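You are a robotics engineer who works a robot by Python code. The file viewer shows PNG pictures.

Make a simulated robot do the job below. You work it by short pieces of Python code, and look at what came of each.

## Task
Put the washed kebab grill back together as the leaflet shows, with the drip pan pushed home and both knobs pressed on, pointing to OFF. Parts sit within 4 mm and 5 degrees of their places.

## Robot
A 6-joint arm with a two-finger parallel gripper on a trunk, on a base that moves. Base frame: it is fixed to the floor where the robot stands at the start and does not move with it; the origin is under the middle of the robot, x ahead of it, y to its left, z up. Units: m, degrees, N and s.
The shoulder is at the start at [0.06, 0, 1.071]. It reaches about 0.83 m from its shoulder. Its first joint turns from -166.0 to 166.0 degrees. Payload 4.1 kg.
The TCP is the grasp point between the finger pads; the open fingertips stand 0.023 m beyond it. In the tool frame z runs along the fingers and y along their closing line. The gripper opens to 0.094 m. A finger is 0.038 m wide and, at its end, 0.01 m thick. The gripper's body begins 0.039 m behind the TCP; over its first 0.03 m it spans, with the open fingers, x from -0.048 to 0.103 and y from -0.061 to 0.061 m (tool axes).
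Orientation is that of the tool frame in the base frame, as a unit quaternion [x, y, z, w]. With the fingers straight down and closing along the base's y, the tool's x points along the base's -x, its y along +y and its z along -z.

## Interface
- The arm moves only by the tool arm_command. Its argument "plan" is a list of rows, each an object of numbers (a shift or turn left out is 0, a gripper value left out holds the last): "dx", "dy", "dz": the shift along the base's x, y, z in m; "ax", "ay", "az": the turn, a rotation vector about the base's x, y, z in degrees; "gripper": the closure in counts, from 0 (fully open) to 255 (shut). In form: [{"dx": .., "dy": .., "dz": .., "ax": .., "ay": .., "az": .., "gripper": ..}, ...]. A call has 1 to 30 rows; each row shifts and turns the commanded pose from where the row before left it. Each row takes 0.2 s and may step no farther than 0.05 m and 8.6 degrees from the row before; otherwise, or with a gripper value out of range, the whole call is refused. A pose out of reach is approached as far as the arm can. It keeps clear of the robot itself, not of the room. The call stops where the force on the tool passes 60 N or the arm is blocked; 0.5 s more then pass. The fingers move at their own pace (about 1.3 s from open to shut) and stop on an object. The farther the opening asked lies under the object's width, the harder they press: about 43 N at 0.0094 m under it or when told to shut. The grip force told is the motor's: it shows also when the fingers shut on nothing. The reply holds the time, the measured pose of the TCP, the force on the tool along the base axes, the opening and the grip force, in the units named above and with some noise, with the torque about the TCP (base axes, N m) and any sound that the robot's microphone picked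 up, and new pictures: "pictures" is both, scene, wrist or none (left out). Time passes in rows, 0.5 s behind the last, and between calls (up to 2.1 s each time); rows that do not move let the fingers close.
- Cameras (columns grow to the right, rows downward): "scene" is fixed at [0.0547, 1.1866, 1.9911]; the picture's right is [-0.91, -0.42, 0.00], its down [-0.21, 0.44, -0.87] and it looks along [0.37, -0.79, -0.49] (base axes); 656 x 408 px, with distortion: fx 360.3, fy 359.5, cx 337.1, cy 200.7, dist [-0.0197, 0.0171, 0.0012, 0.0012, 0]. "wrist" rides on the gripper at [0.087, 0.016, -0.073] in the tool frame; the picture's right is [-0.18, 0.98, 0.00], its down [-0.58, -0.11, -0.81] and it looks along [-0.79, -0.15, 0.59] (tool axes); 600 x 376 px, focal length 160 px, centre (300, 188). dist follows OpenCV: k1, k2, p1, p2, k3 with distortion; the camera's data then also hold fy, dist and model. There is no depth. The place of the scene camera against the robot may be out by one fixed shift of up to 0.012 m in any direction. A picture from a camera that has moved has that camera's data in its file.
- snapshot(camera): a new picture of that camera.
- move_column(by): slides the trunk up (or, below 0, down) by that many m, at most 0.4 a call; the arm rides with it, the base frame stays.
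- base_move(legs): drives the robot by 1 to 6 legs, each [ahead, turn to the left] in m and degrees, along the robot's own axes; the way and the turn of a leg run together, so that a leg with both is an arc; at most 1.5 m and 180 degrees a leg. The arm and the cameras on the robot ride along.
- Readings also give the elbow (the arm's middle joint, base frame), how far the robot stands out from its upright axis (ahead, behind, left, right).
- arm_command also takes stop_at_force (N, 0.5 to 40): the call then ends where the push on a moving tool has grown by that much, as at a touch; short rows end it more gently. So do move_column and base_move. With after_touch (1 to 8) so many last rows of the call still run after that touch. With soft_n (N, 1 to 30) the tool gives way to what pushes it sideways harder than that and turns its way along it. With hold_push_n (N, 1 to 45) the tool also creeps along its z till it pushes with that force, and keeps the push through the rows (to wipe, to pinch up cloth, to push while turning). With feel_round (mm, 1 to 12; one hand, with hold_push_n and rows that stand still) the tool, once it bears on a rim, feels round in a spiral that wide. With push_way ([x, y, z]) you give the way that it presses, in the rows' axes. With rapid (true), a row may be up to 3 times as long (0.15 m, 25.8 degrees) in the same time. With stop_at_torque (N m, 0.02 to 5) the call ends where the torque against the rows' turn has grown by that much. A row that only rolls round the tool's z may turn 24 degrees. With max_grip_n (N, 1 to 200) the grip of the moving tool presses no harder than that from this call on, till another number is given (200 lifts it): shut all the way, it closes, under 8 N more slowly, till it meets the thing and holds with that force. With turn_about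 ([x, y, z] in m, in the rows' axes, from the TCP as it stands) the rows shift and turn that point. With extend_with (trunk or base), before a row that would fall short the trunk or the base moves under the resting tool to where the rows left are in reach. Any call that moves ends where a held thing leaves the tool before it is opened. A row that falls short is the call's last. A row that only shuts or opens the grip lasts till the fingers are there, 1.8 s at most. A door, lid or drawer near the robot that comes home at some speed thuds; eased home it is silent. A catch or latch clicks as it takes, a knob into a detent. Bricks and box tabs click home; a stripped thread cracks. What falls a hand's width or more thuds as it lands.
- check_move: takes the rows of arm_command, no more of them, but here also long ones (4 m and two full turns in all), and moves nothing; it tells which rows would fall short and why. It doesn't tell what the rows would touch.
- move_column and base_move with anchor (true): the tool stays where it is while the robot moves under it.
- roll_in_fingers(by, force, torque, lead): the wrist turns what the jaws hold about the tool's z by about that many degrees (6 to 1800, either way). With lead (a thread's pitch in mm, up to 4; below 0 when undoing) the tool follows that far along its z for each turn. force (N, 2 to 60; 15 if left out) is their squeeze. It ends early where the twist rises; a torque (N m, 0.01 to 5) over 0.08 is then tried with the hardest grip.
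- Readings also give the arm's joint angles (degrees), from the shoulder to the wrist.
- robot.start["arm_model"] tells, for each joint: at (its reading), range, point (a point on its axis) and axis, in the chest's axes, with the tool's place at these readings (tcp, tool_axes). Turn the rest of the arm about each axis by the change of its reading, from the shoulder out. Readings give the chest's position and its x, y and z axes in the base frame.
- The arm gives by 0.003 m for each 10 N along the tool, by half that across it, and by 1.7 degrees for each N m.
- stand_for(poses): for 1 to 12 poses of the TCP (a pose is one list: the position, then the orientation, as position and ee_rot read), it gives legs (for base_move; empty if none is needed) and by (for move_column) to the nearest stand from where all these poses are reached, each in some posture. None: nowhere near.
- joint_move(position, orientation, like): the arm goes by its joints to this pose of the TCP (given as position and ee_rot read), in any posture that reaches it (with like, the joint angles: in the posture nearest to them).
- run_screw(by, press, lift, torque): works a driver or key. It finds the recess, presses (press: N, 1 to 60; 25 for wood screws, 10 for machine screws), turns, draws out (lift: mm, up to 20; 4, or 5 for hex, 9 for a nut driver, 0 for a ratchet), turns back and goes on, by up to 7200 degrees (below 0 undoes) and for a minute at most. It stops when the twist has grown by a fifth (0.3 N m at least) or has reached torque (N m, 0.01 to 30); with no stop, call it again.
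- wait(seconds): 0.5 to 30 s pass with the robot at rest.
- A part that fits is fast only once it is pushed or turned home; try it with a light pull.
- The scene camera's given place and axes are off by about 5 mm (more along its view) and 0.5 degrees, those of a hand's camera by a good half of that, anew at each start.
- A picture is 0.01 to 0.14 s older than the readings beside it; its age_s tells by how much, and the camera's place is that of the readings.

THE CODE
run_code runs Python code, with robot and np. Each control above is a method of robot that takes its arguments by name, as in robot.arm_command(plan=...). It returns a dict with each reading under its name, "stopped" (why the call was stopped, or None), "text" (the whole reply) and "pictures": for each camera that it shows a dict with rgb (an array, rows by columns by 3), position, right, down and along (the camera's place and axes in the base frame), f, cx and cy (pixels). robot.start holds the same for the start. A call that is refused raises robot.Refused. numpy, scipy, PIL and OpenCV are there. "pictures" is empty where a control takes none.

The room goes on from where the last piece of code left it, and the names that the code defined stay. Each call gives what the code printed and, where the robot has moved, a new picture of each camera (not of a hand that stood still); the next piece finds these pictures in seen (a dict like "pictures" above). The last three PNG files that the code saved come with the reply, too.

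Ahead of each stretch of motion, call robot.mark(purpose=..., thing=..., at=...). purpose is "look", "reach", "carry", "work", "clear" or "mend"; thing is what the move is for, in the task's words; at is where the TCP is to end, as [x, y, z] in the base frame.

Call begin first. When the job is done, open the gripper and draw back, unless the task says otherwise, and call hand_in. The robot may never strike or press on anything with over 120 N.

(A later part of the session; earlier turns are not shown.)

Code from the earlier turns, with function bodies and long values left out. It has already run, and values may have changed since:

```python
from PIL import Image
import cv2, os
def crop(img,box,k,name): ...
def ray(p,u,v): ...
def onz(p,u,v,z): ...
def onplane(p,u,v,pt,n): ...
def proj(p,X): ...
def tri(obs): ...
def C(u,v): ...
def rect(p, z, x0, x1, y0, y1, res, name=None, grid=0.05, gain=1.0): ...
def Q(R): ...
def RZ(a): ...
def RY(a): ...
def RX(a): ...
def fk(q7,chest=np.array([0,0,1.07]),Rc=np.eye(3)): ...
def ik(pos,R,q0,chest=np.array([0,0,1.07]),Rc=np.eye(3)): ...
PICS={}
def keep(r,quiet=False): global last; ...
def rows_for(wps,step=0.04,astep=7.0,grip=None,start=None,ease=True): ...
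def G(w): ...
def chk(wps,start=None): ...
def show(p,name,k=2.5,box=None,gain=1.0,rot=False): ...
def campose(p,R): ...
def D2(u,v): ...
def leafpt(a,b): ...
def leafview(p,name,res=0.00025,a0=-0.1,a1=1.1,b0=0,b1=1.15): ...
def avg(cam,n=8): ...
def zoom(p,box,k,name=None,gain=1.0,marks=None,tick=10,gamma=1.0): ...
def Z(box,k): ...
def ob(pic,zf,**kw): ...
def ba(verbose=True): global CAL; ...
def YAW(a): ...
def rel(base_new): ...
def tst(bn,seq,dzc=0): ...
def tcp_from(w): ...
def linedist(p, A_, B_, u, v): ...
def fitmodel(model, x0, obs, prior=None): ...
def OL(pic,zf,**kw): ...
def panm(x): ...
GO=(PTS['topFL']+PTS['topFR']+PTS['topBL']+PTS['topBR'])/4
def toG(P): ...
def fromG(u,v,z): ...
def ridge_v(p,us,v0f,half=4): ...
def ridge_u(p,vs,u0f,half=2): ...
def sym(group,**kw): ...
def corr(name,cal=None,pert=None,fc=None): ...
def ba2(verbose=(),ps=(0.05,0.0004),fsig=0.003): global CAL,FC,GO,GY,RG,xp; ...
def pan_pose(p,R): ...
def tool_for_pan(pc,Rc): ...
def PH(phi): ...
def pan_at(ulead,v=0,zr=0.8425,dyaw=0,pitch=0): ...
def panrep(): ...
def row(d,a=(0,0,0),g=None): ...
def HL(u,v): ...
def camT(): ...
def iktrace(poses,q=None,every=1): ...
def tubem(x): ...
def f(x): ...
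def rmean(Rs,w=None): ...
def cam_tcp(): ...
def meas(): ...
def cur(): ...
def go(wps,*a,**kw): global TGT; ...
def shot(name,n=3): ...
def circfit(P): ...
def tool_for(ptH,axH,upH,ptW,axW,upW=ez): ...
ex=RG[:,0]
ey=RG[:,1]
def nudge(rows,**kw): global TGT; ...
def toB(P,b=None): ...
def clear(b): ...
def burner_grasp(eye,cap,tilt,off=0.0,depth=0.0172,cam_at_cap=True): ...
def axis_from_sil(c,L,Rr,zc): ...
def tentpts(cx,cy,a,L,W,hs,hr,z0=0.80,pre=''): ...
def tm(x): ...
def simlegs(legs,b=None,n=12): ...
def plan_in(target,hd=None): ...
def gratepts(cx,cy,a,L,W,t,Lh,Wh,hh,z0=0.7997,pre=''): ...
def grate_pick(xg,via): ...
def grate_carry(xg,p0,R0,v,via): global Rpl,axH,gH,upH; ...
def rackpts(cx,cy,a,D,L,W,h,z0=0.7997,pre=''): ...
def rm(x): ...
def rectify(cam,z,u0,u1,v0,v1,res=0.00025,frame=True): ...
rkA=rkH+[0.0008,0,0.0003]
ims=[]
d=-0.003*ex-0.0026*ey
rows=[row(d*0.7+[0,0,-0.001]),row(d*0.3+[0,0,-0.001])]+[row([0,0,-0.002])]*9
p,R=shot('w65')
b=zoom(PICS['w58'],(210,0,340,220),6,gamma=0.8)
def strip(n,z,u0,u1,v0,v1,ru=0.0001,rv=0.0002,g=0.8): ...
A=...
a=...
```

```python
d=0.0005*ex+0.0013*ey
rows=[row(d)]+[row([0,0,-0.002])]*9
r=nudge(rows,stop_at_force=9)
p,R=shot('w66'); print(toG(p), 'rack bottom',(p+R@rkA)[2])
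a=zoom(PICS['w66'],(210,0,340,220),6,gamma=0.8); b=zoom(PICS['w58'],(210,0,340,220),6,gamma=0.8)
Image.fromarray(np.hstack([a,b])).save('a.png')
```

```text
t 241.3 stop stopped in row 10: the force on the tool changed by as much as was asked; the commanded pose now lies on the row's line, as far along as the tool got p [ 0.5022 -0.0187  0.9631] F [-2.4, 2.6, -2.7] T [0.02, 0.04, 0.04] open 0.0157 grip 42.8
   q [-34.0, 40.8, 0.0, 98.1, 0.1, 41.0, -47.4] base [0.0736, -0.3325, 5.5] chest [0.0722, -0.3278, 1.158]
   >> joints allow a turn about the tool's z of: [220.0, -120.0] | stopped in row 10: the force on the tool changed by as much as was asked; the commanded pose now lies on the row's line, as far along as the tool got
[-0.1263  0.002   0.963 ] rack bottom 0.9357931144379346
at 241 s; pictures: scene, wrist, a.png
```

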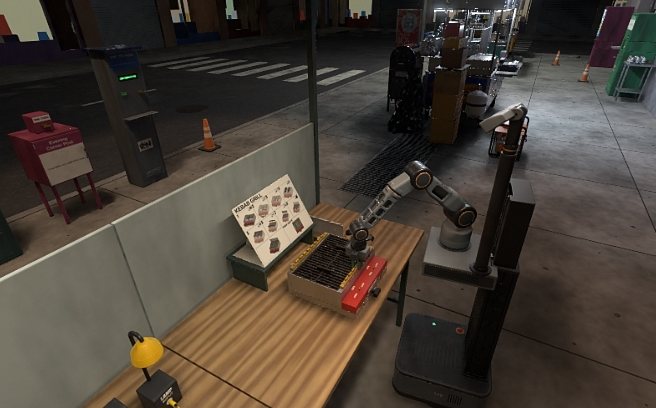

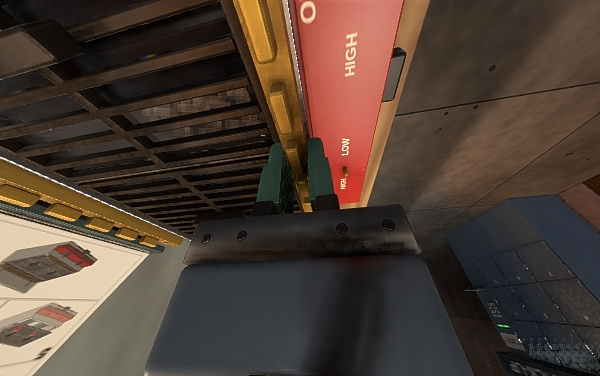

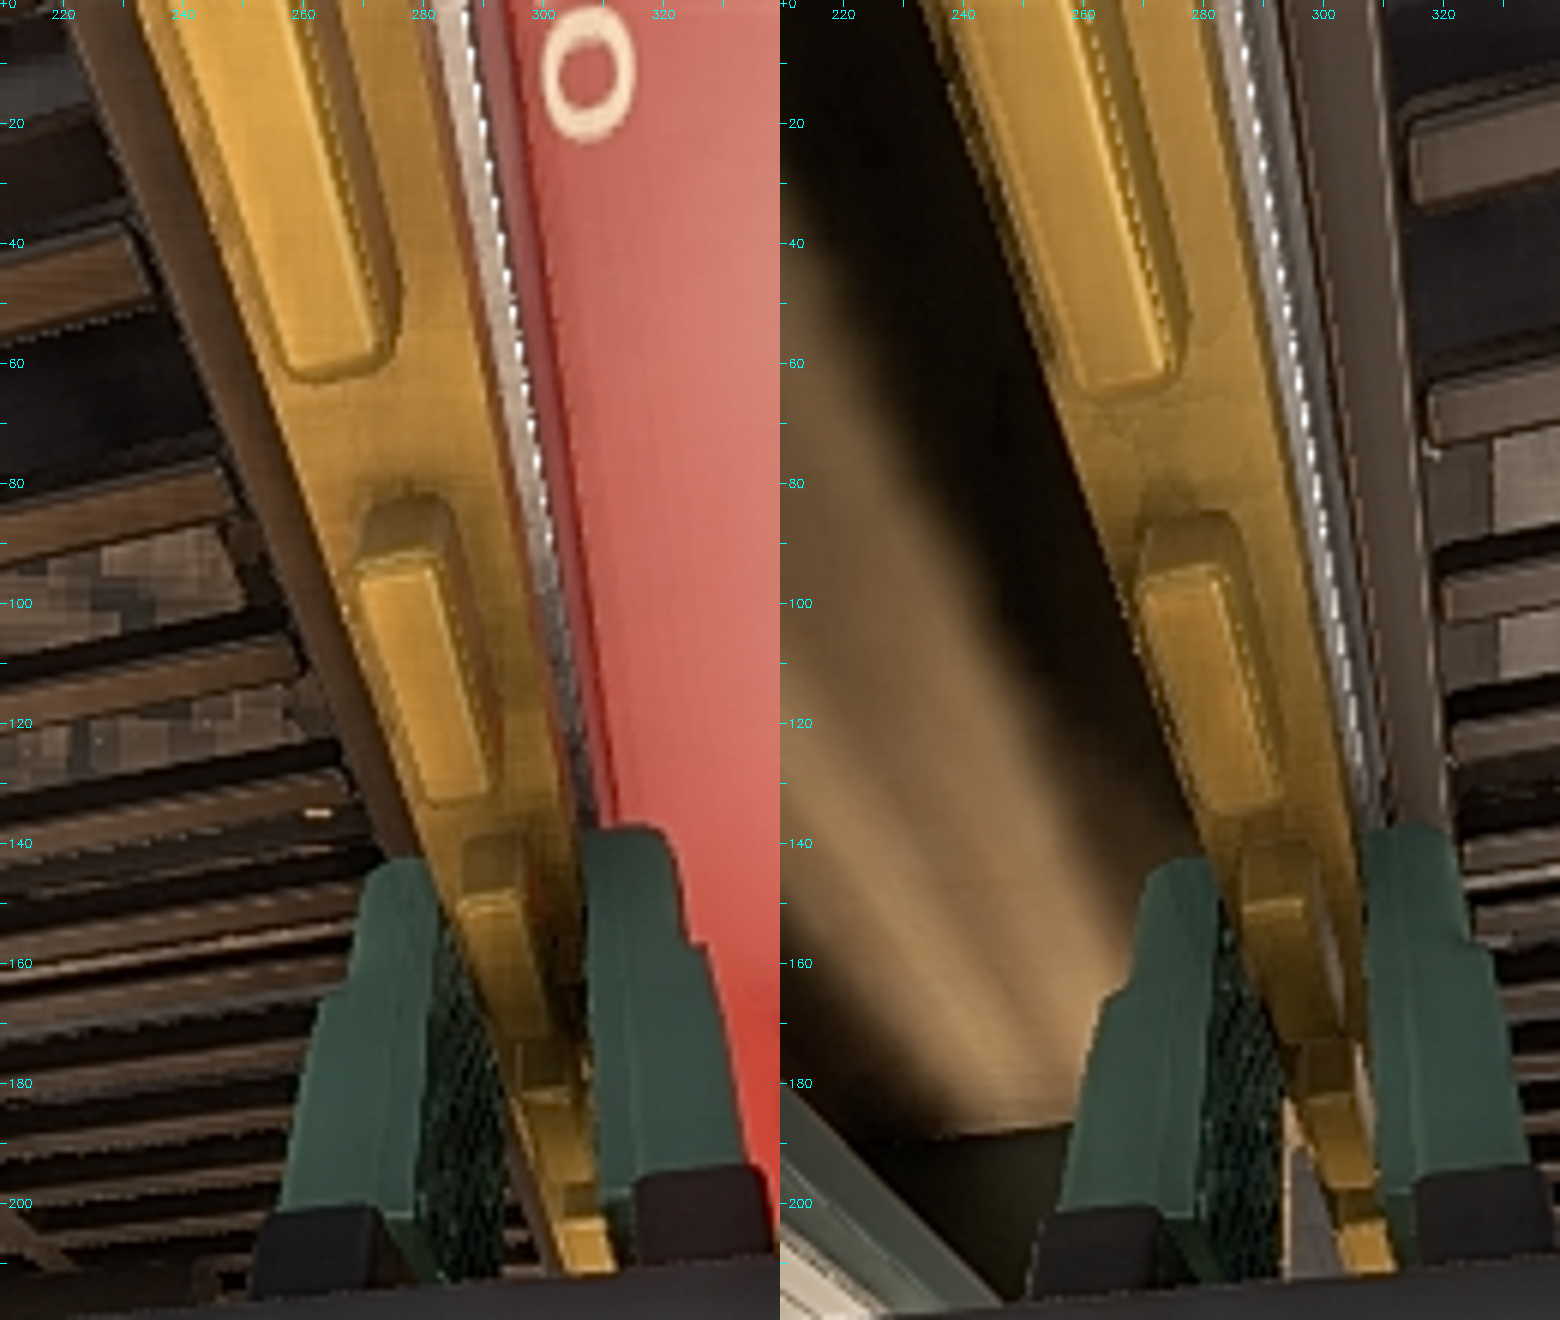

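```python
robot.mark(purpose='work',thing='second skewer rack',at=(p+[0,0,-0.001]).tolist())
r=nudge([row([0,0,-0.002])]*2+[row([0,0,0])]*2)
p,R=cur(); print(toG(p),(p+R@rkA)[2])
zoom(PICS['w59'],(80,150,260,250),10,'a.png',gamma=0.8)
zoom(PICS['w60'],(45,165,215,255),10,'b.png',gamma=0.8)
zoom(PICS['w53'],(405,175,590,300),10,'c.png',gamma=0.8)
```

```text
t 242.1 stop None p [ 0.5022 -0.0187  0.9631] F [-2.8, 2.0, 8.2] T [0.22, 0.13, -0.02] open 0.0157 grip 43.0
   q [-34.1, 40.9, 0.0, 98.0, 0.0, 41.0, -47.3] base [0.0736, -0.3325, 5.5] chest [0.0709, -0.3295, 1.1571]
   >> mean force: [-2.32, 1.27, 7.58] | joints allow a turn about the tool's z of: [220.0, -120.0]
[-0.1264  0.002   0.963 ] 0.9358001230993268
at 242 s; pictures: scene, wrist, a.png, b.png, c.png
```

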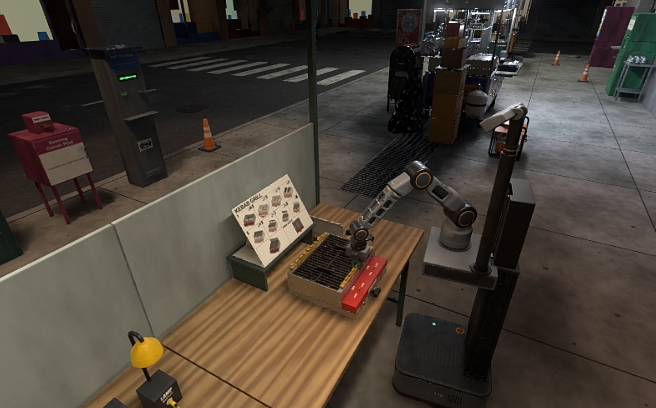

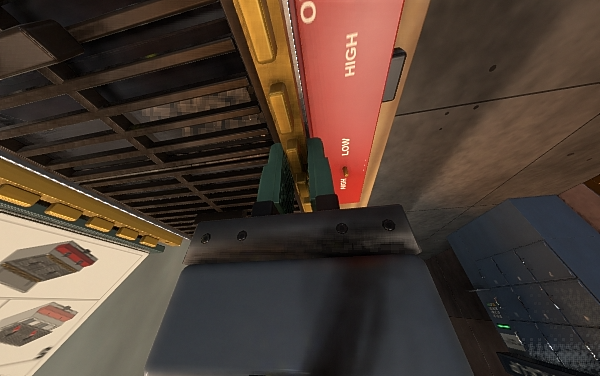

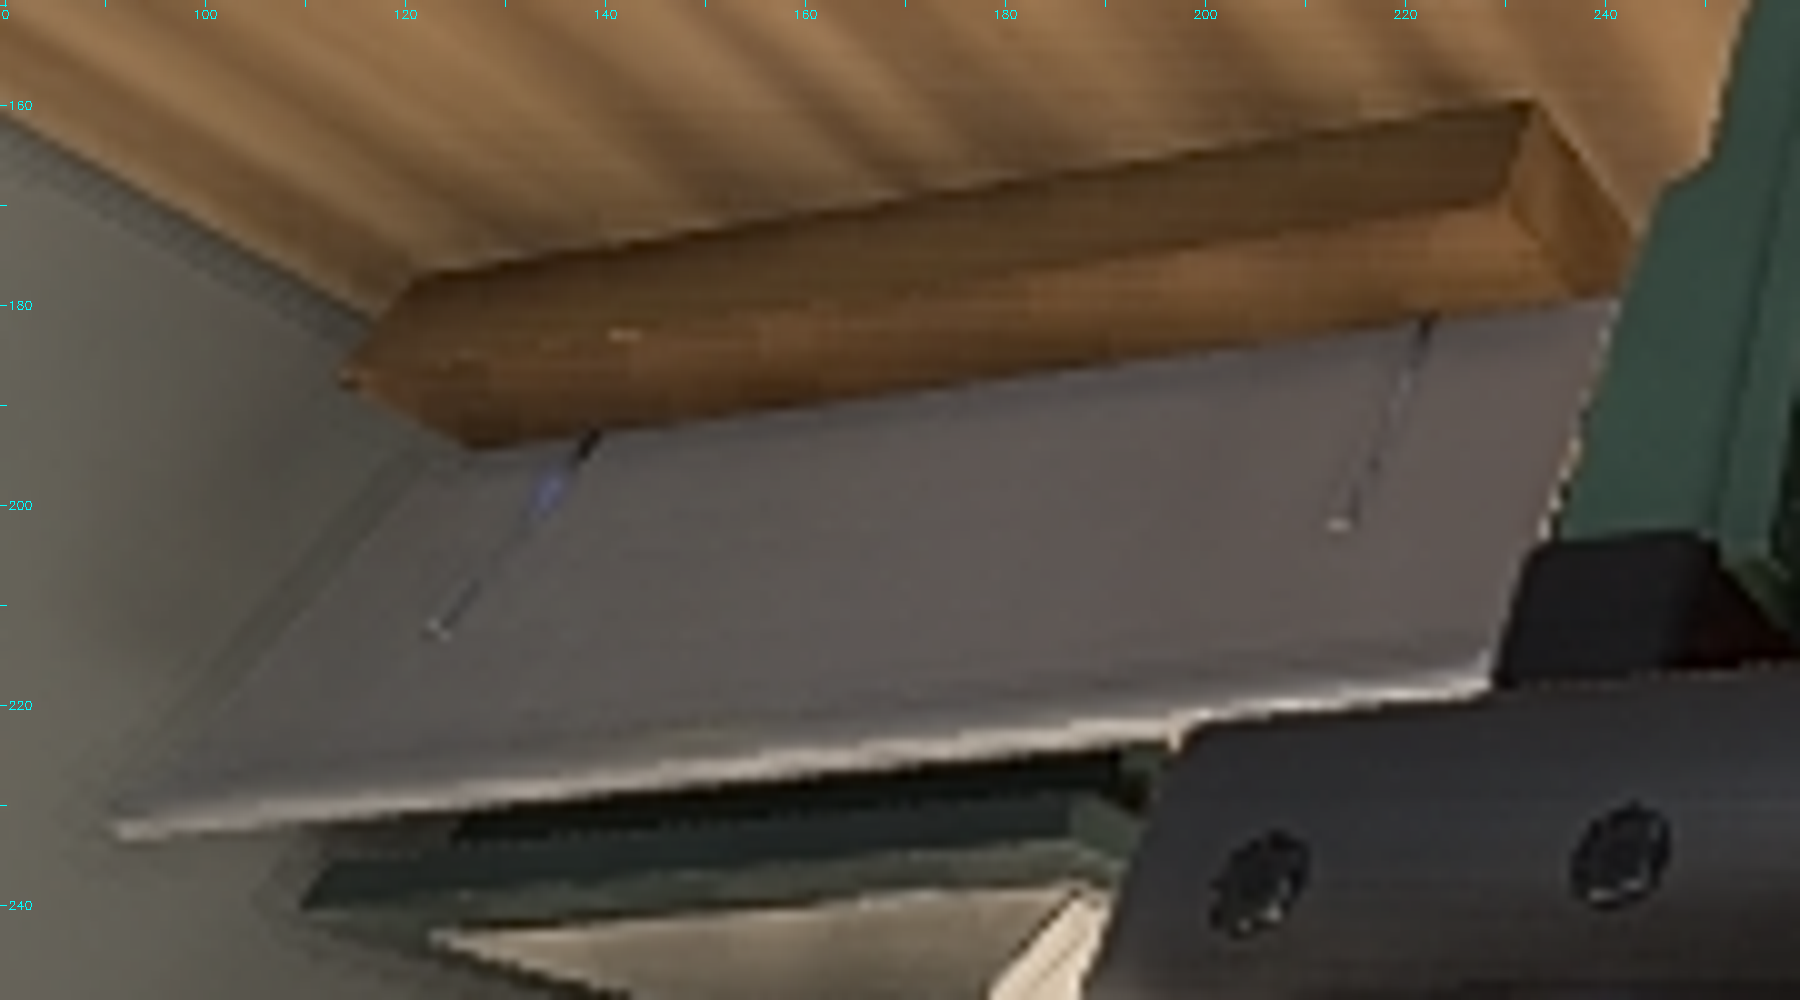

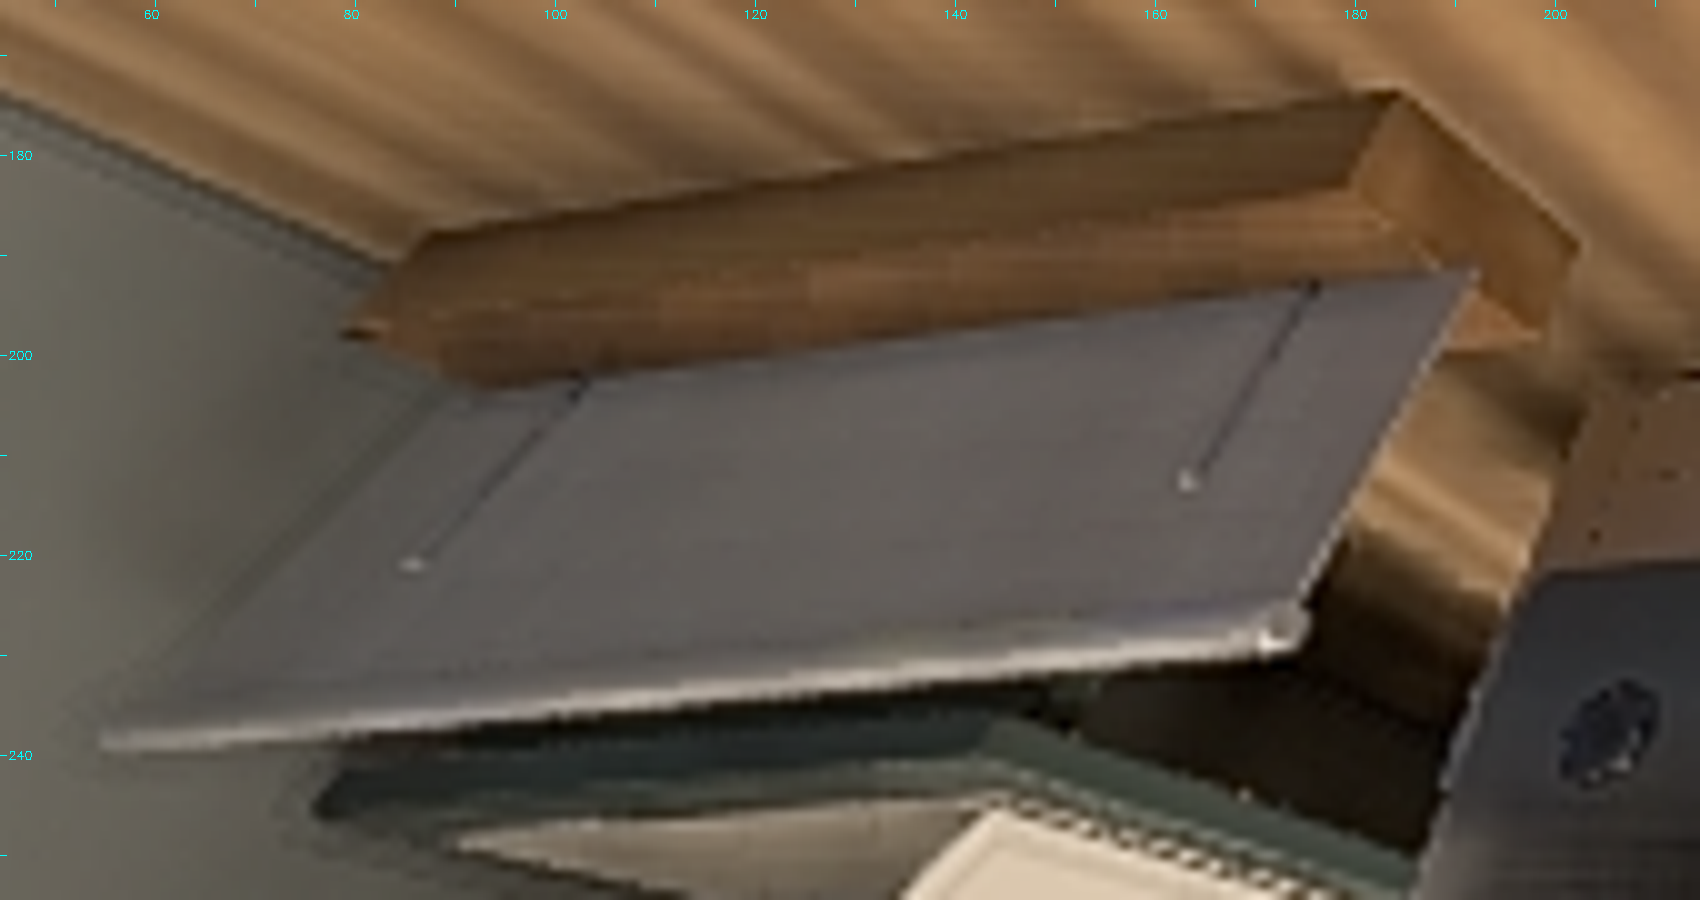

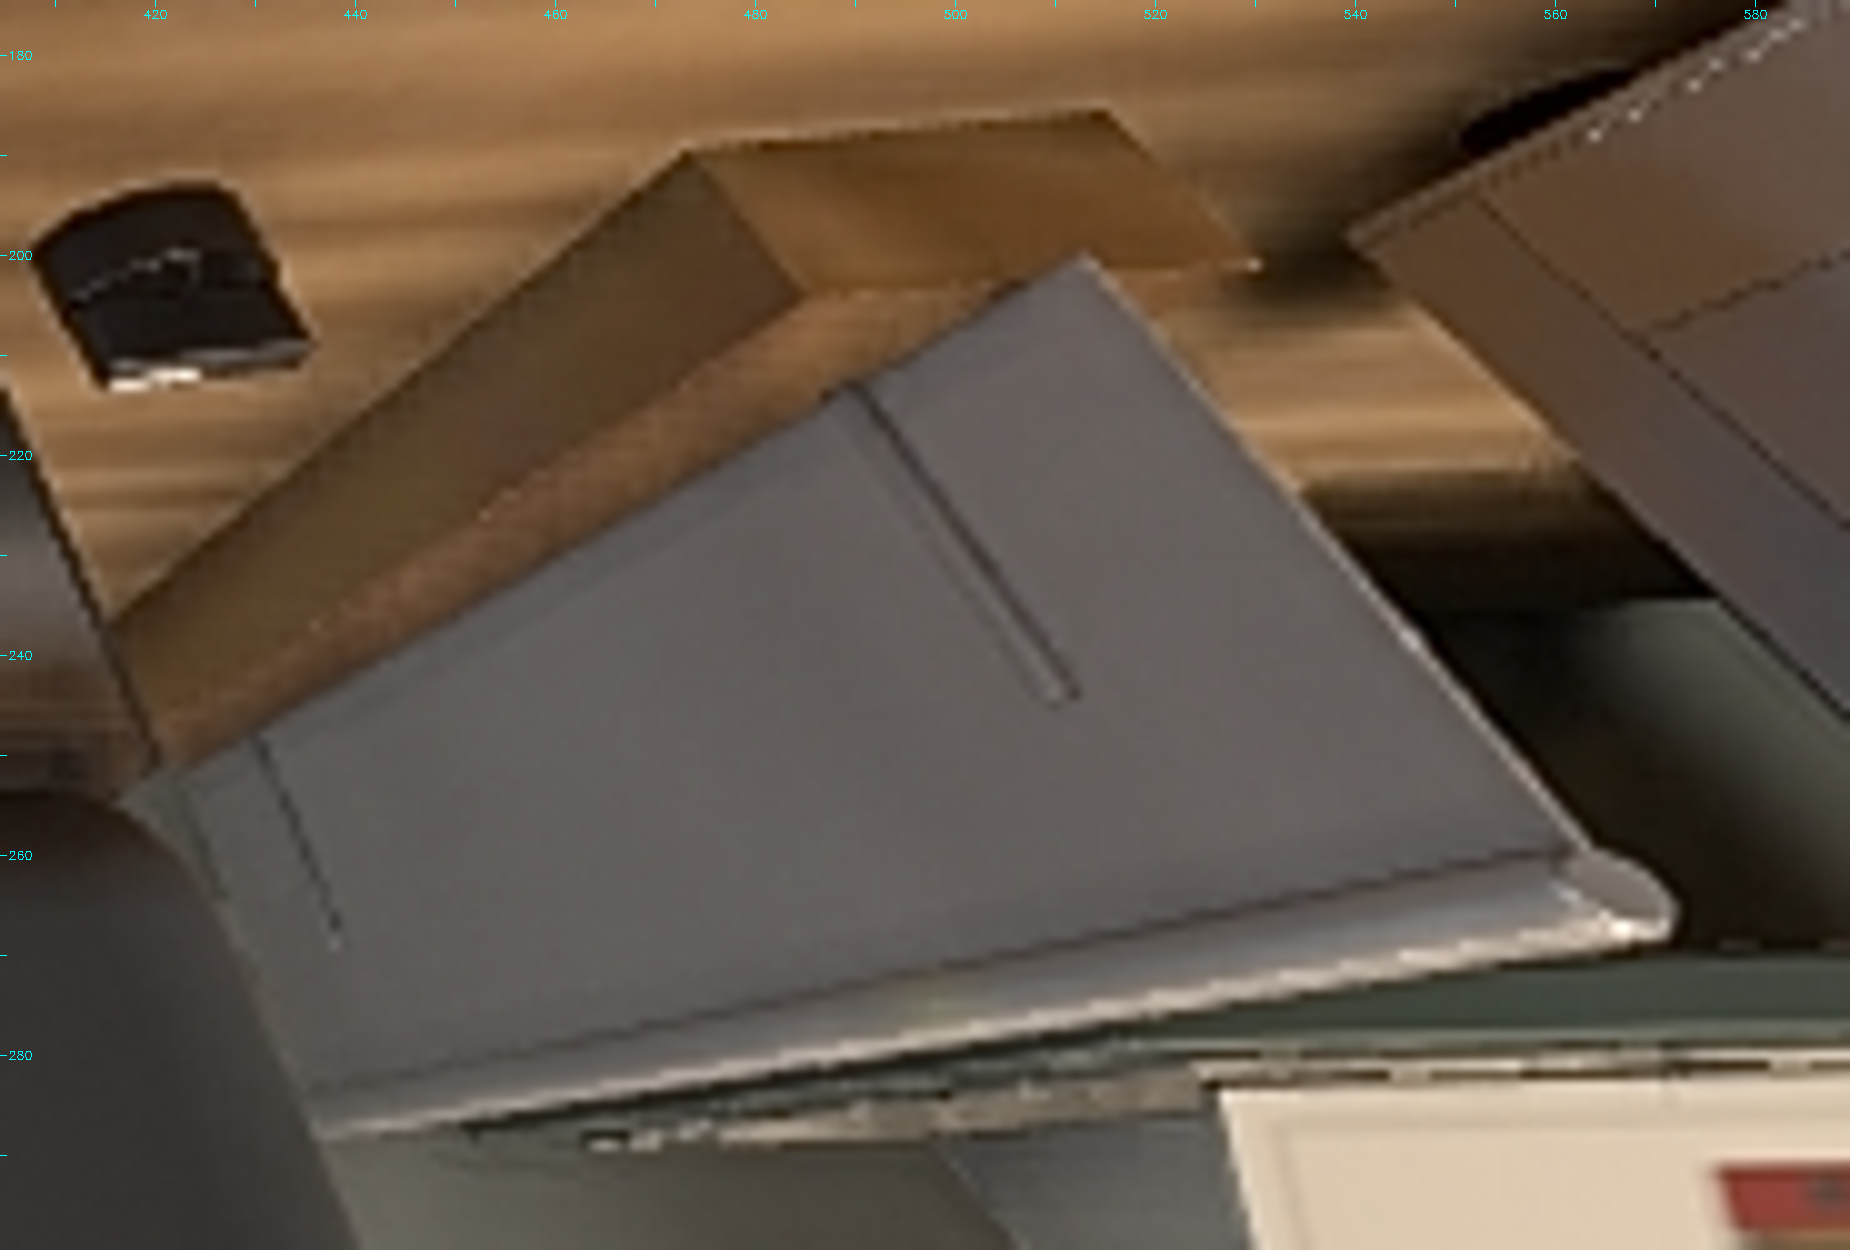

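```python
GP=[np.array(x) for x in [(0.703,-0.313,0.936),(1.04,-0.33,0.936),(0.703,-0.313,0.83),(1.04,-0.33,0.83)]]
for n in PICS:
    if n.startswith('w') and 'tcp' in PICS[n]:
        try:
            c_=corr(n); X=np.array(GP)-c_['position']; d=X@c_['along']; q=proj(c_,GP)
            vis=[(d[i]>0.02 and 0<q[i,0]<600 and 0<q[i,1]<376 and not (150<q[i,0]<450 and q[i,1]>215)) for i in range(4)]
            if sum(vis)>=3: print(n,c_['position'].round(3),q.round().tolist())
        except Exception as e: print(n,e)
zoom(PICS['w62'],(0,220,160,360),10,'a.png',gamma=0.8)
zoom(PICS['w54'],(420,210,600,340),10,'b.png',gamma=0.8)
```

```text
w24 [ 0.935 -0.637  0.983] [[552.0, 310.0], [295.0, 263.0], [508.0, 229.0], [305.0, 212.0]]
w30 [ 0.551 -0.205  1.082] [[250.0, 176.0], [297.0, 246.0], [260.0, 131.0], [297.0, 214.0]]
w36 [ 0.664 -0.099  1.123] [[328.0, 173.0], [521.0, 171.0], [323.0, 135.0], [480.0, 134.0]]
w43 [ 0.498 -0.599  1.113] [[274.0, 214.0], [178.0, 235.0], [277.0, 180.0], [191.0, 204.0]]
w49 [ 0.533 -0.018  1.111] [[112.0, 165.0], [209.0, 238.0], [149.0, 125.0], [219.0, 209.0]]
w59 [ 0.5   -0.557  1.072] [[229.0, 218.0], [94.0, 232.0], [241.0, 176.0], [124.0, 193.0]]
w60 [ 0.348 -0.57   1.072] [[172.0, 228.0], [57.0, 238.0], [191.0, 188.0], [89.0, 202.0]]
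at 242 s; pictures: a.png, b.png
```

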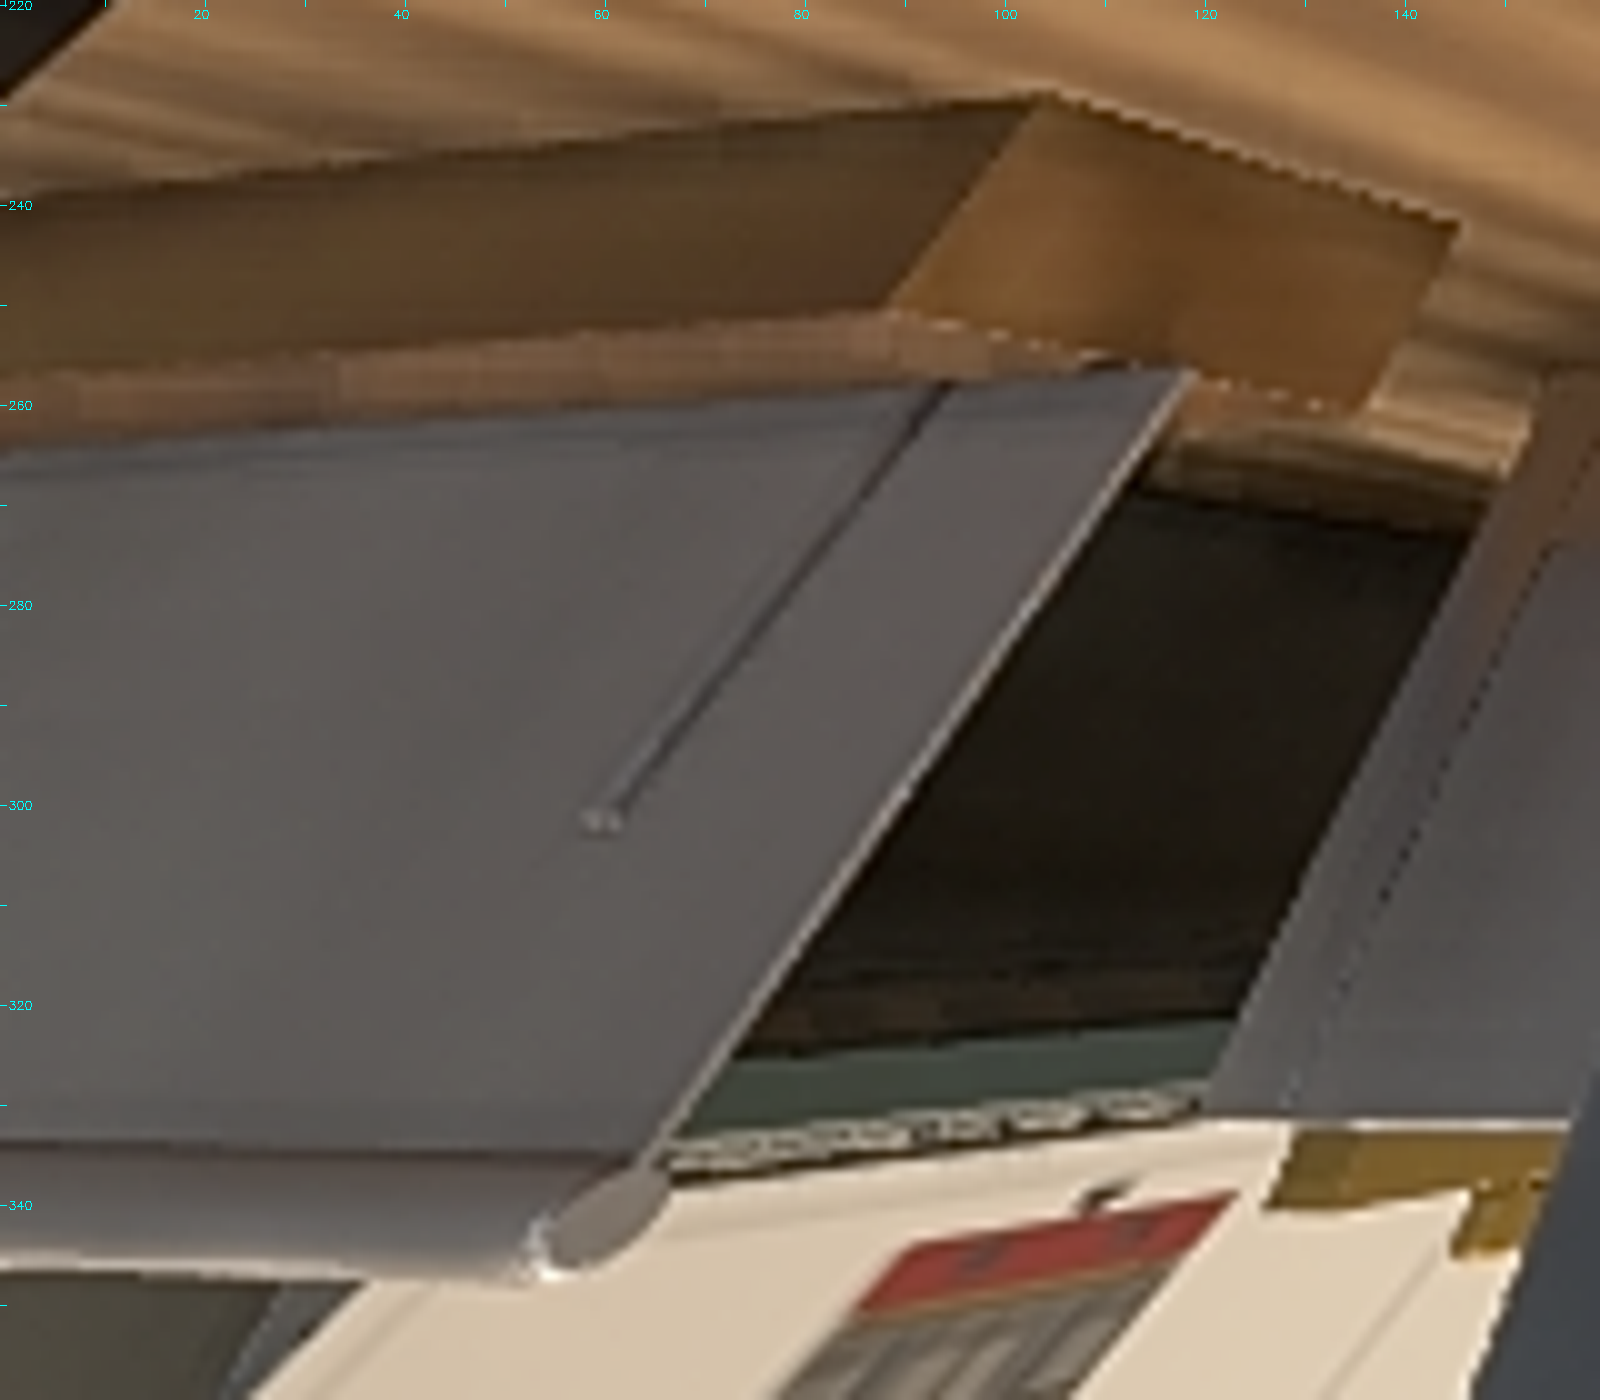

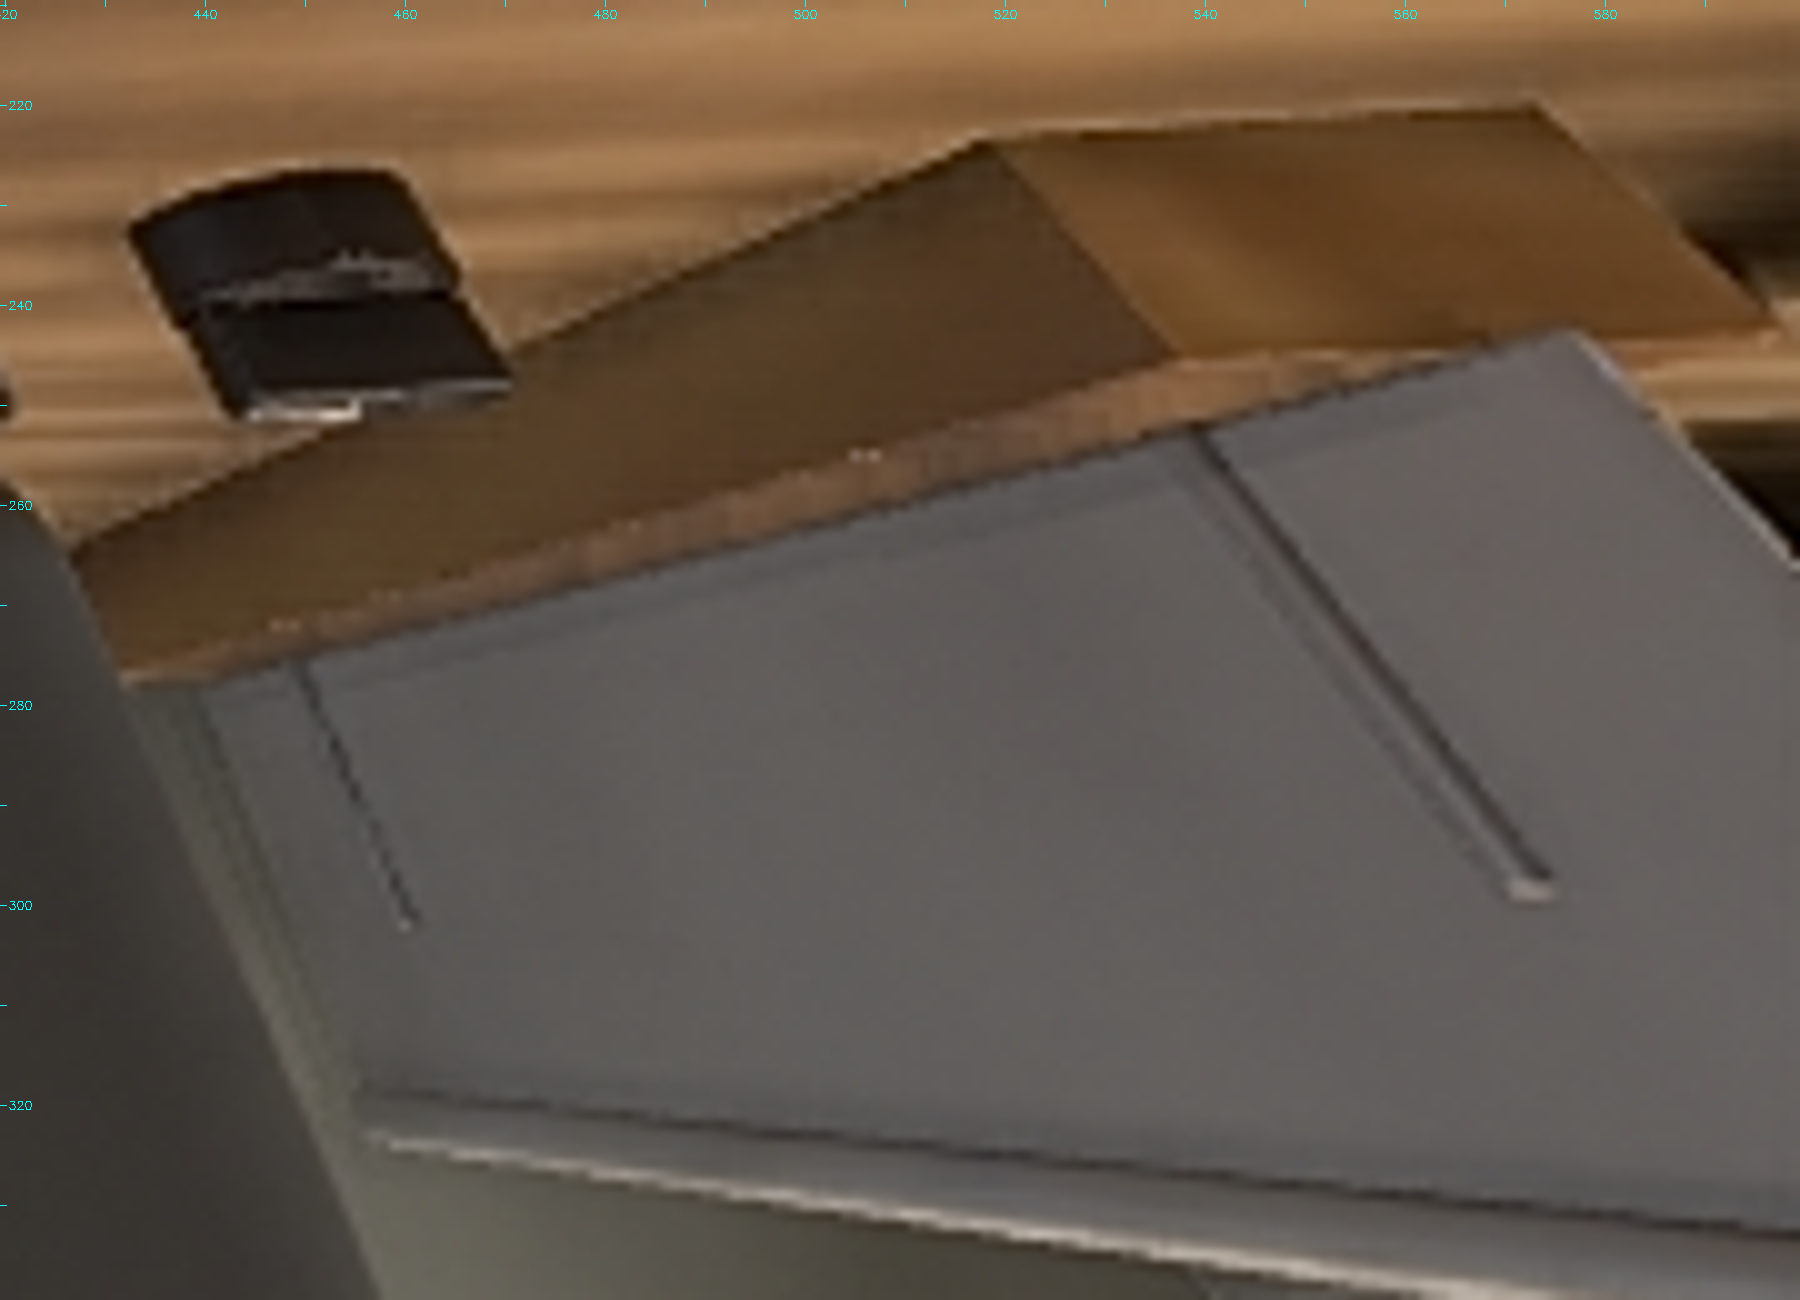

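```python
zoom(PICS['w24'],(280,180,580,330),6,'a.png',gamma=0.8)
zoom(PICS['w36'],(305,100,545,200),8,'b.png',gamma=0.8)
zoom(PICS['w30'],(225,100,325,220),10,'c.png',gamma=0.8)
```

```text
at 242 s; pictures: a.png, b.png, c.png
```

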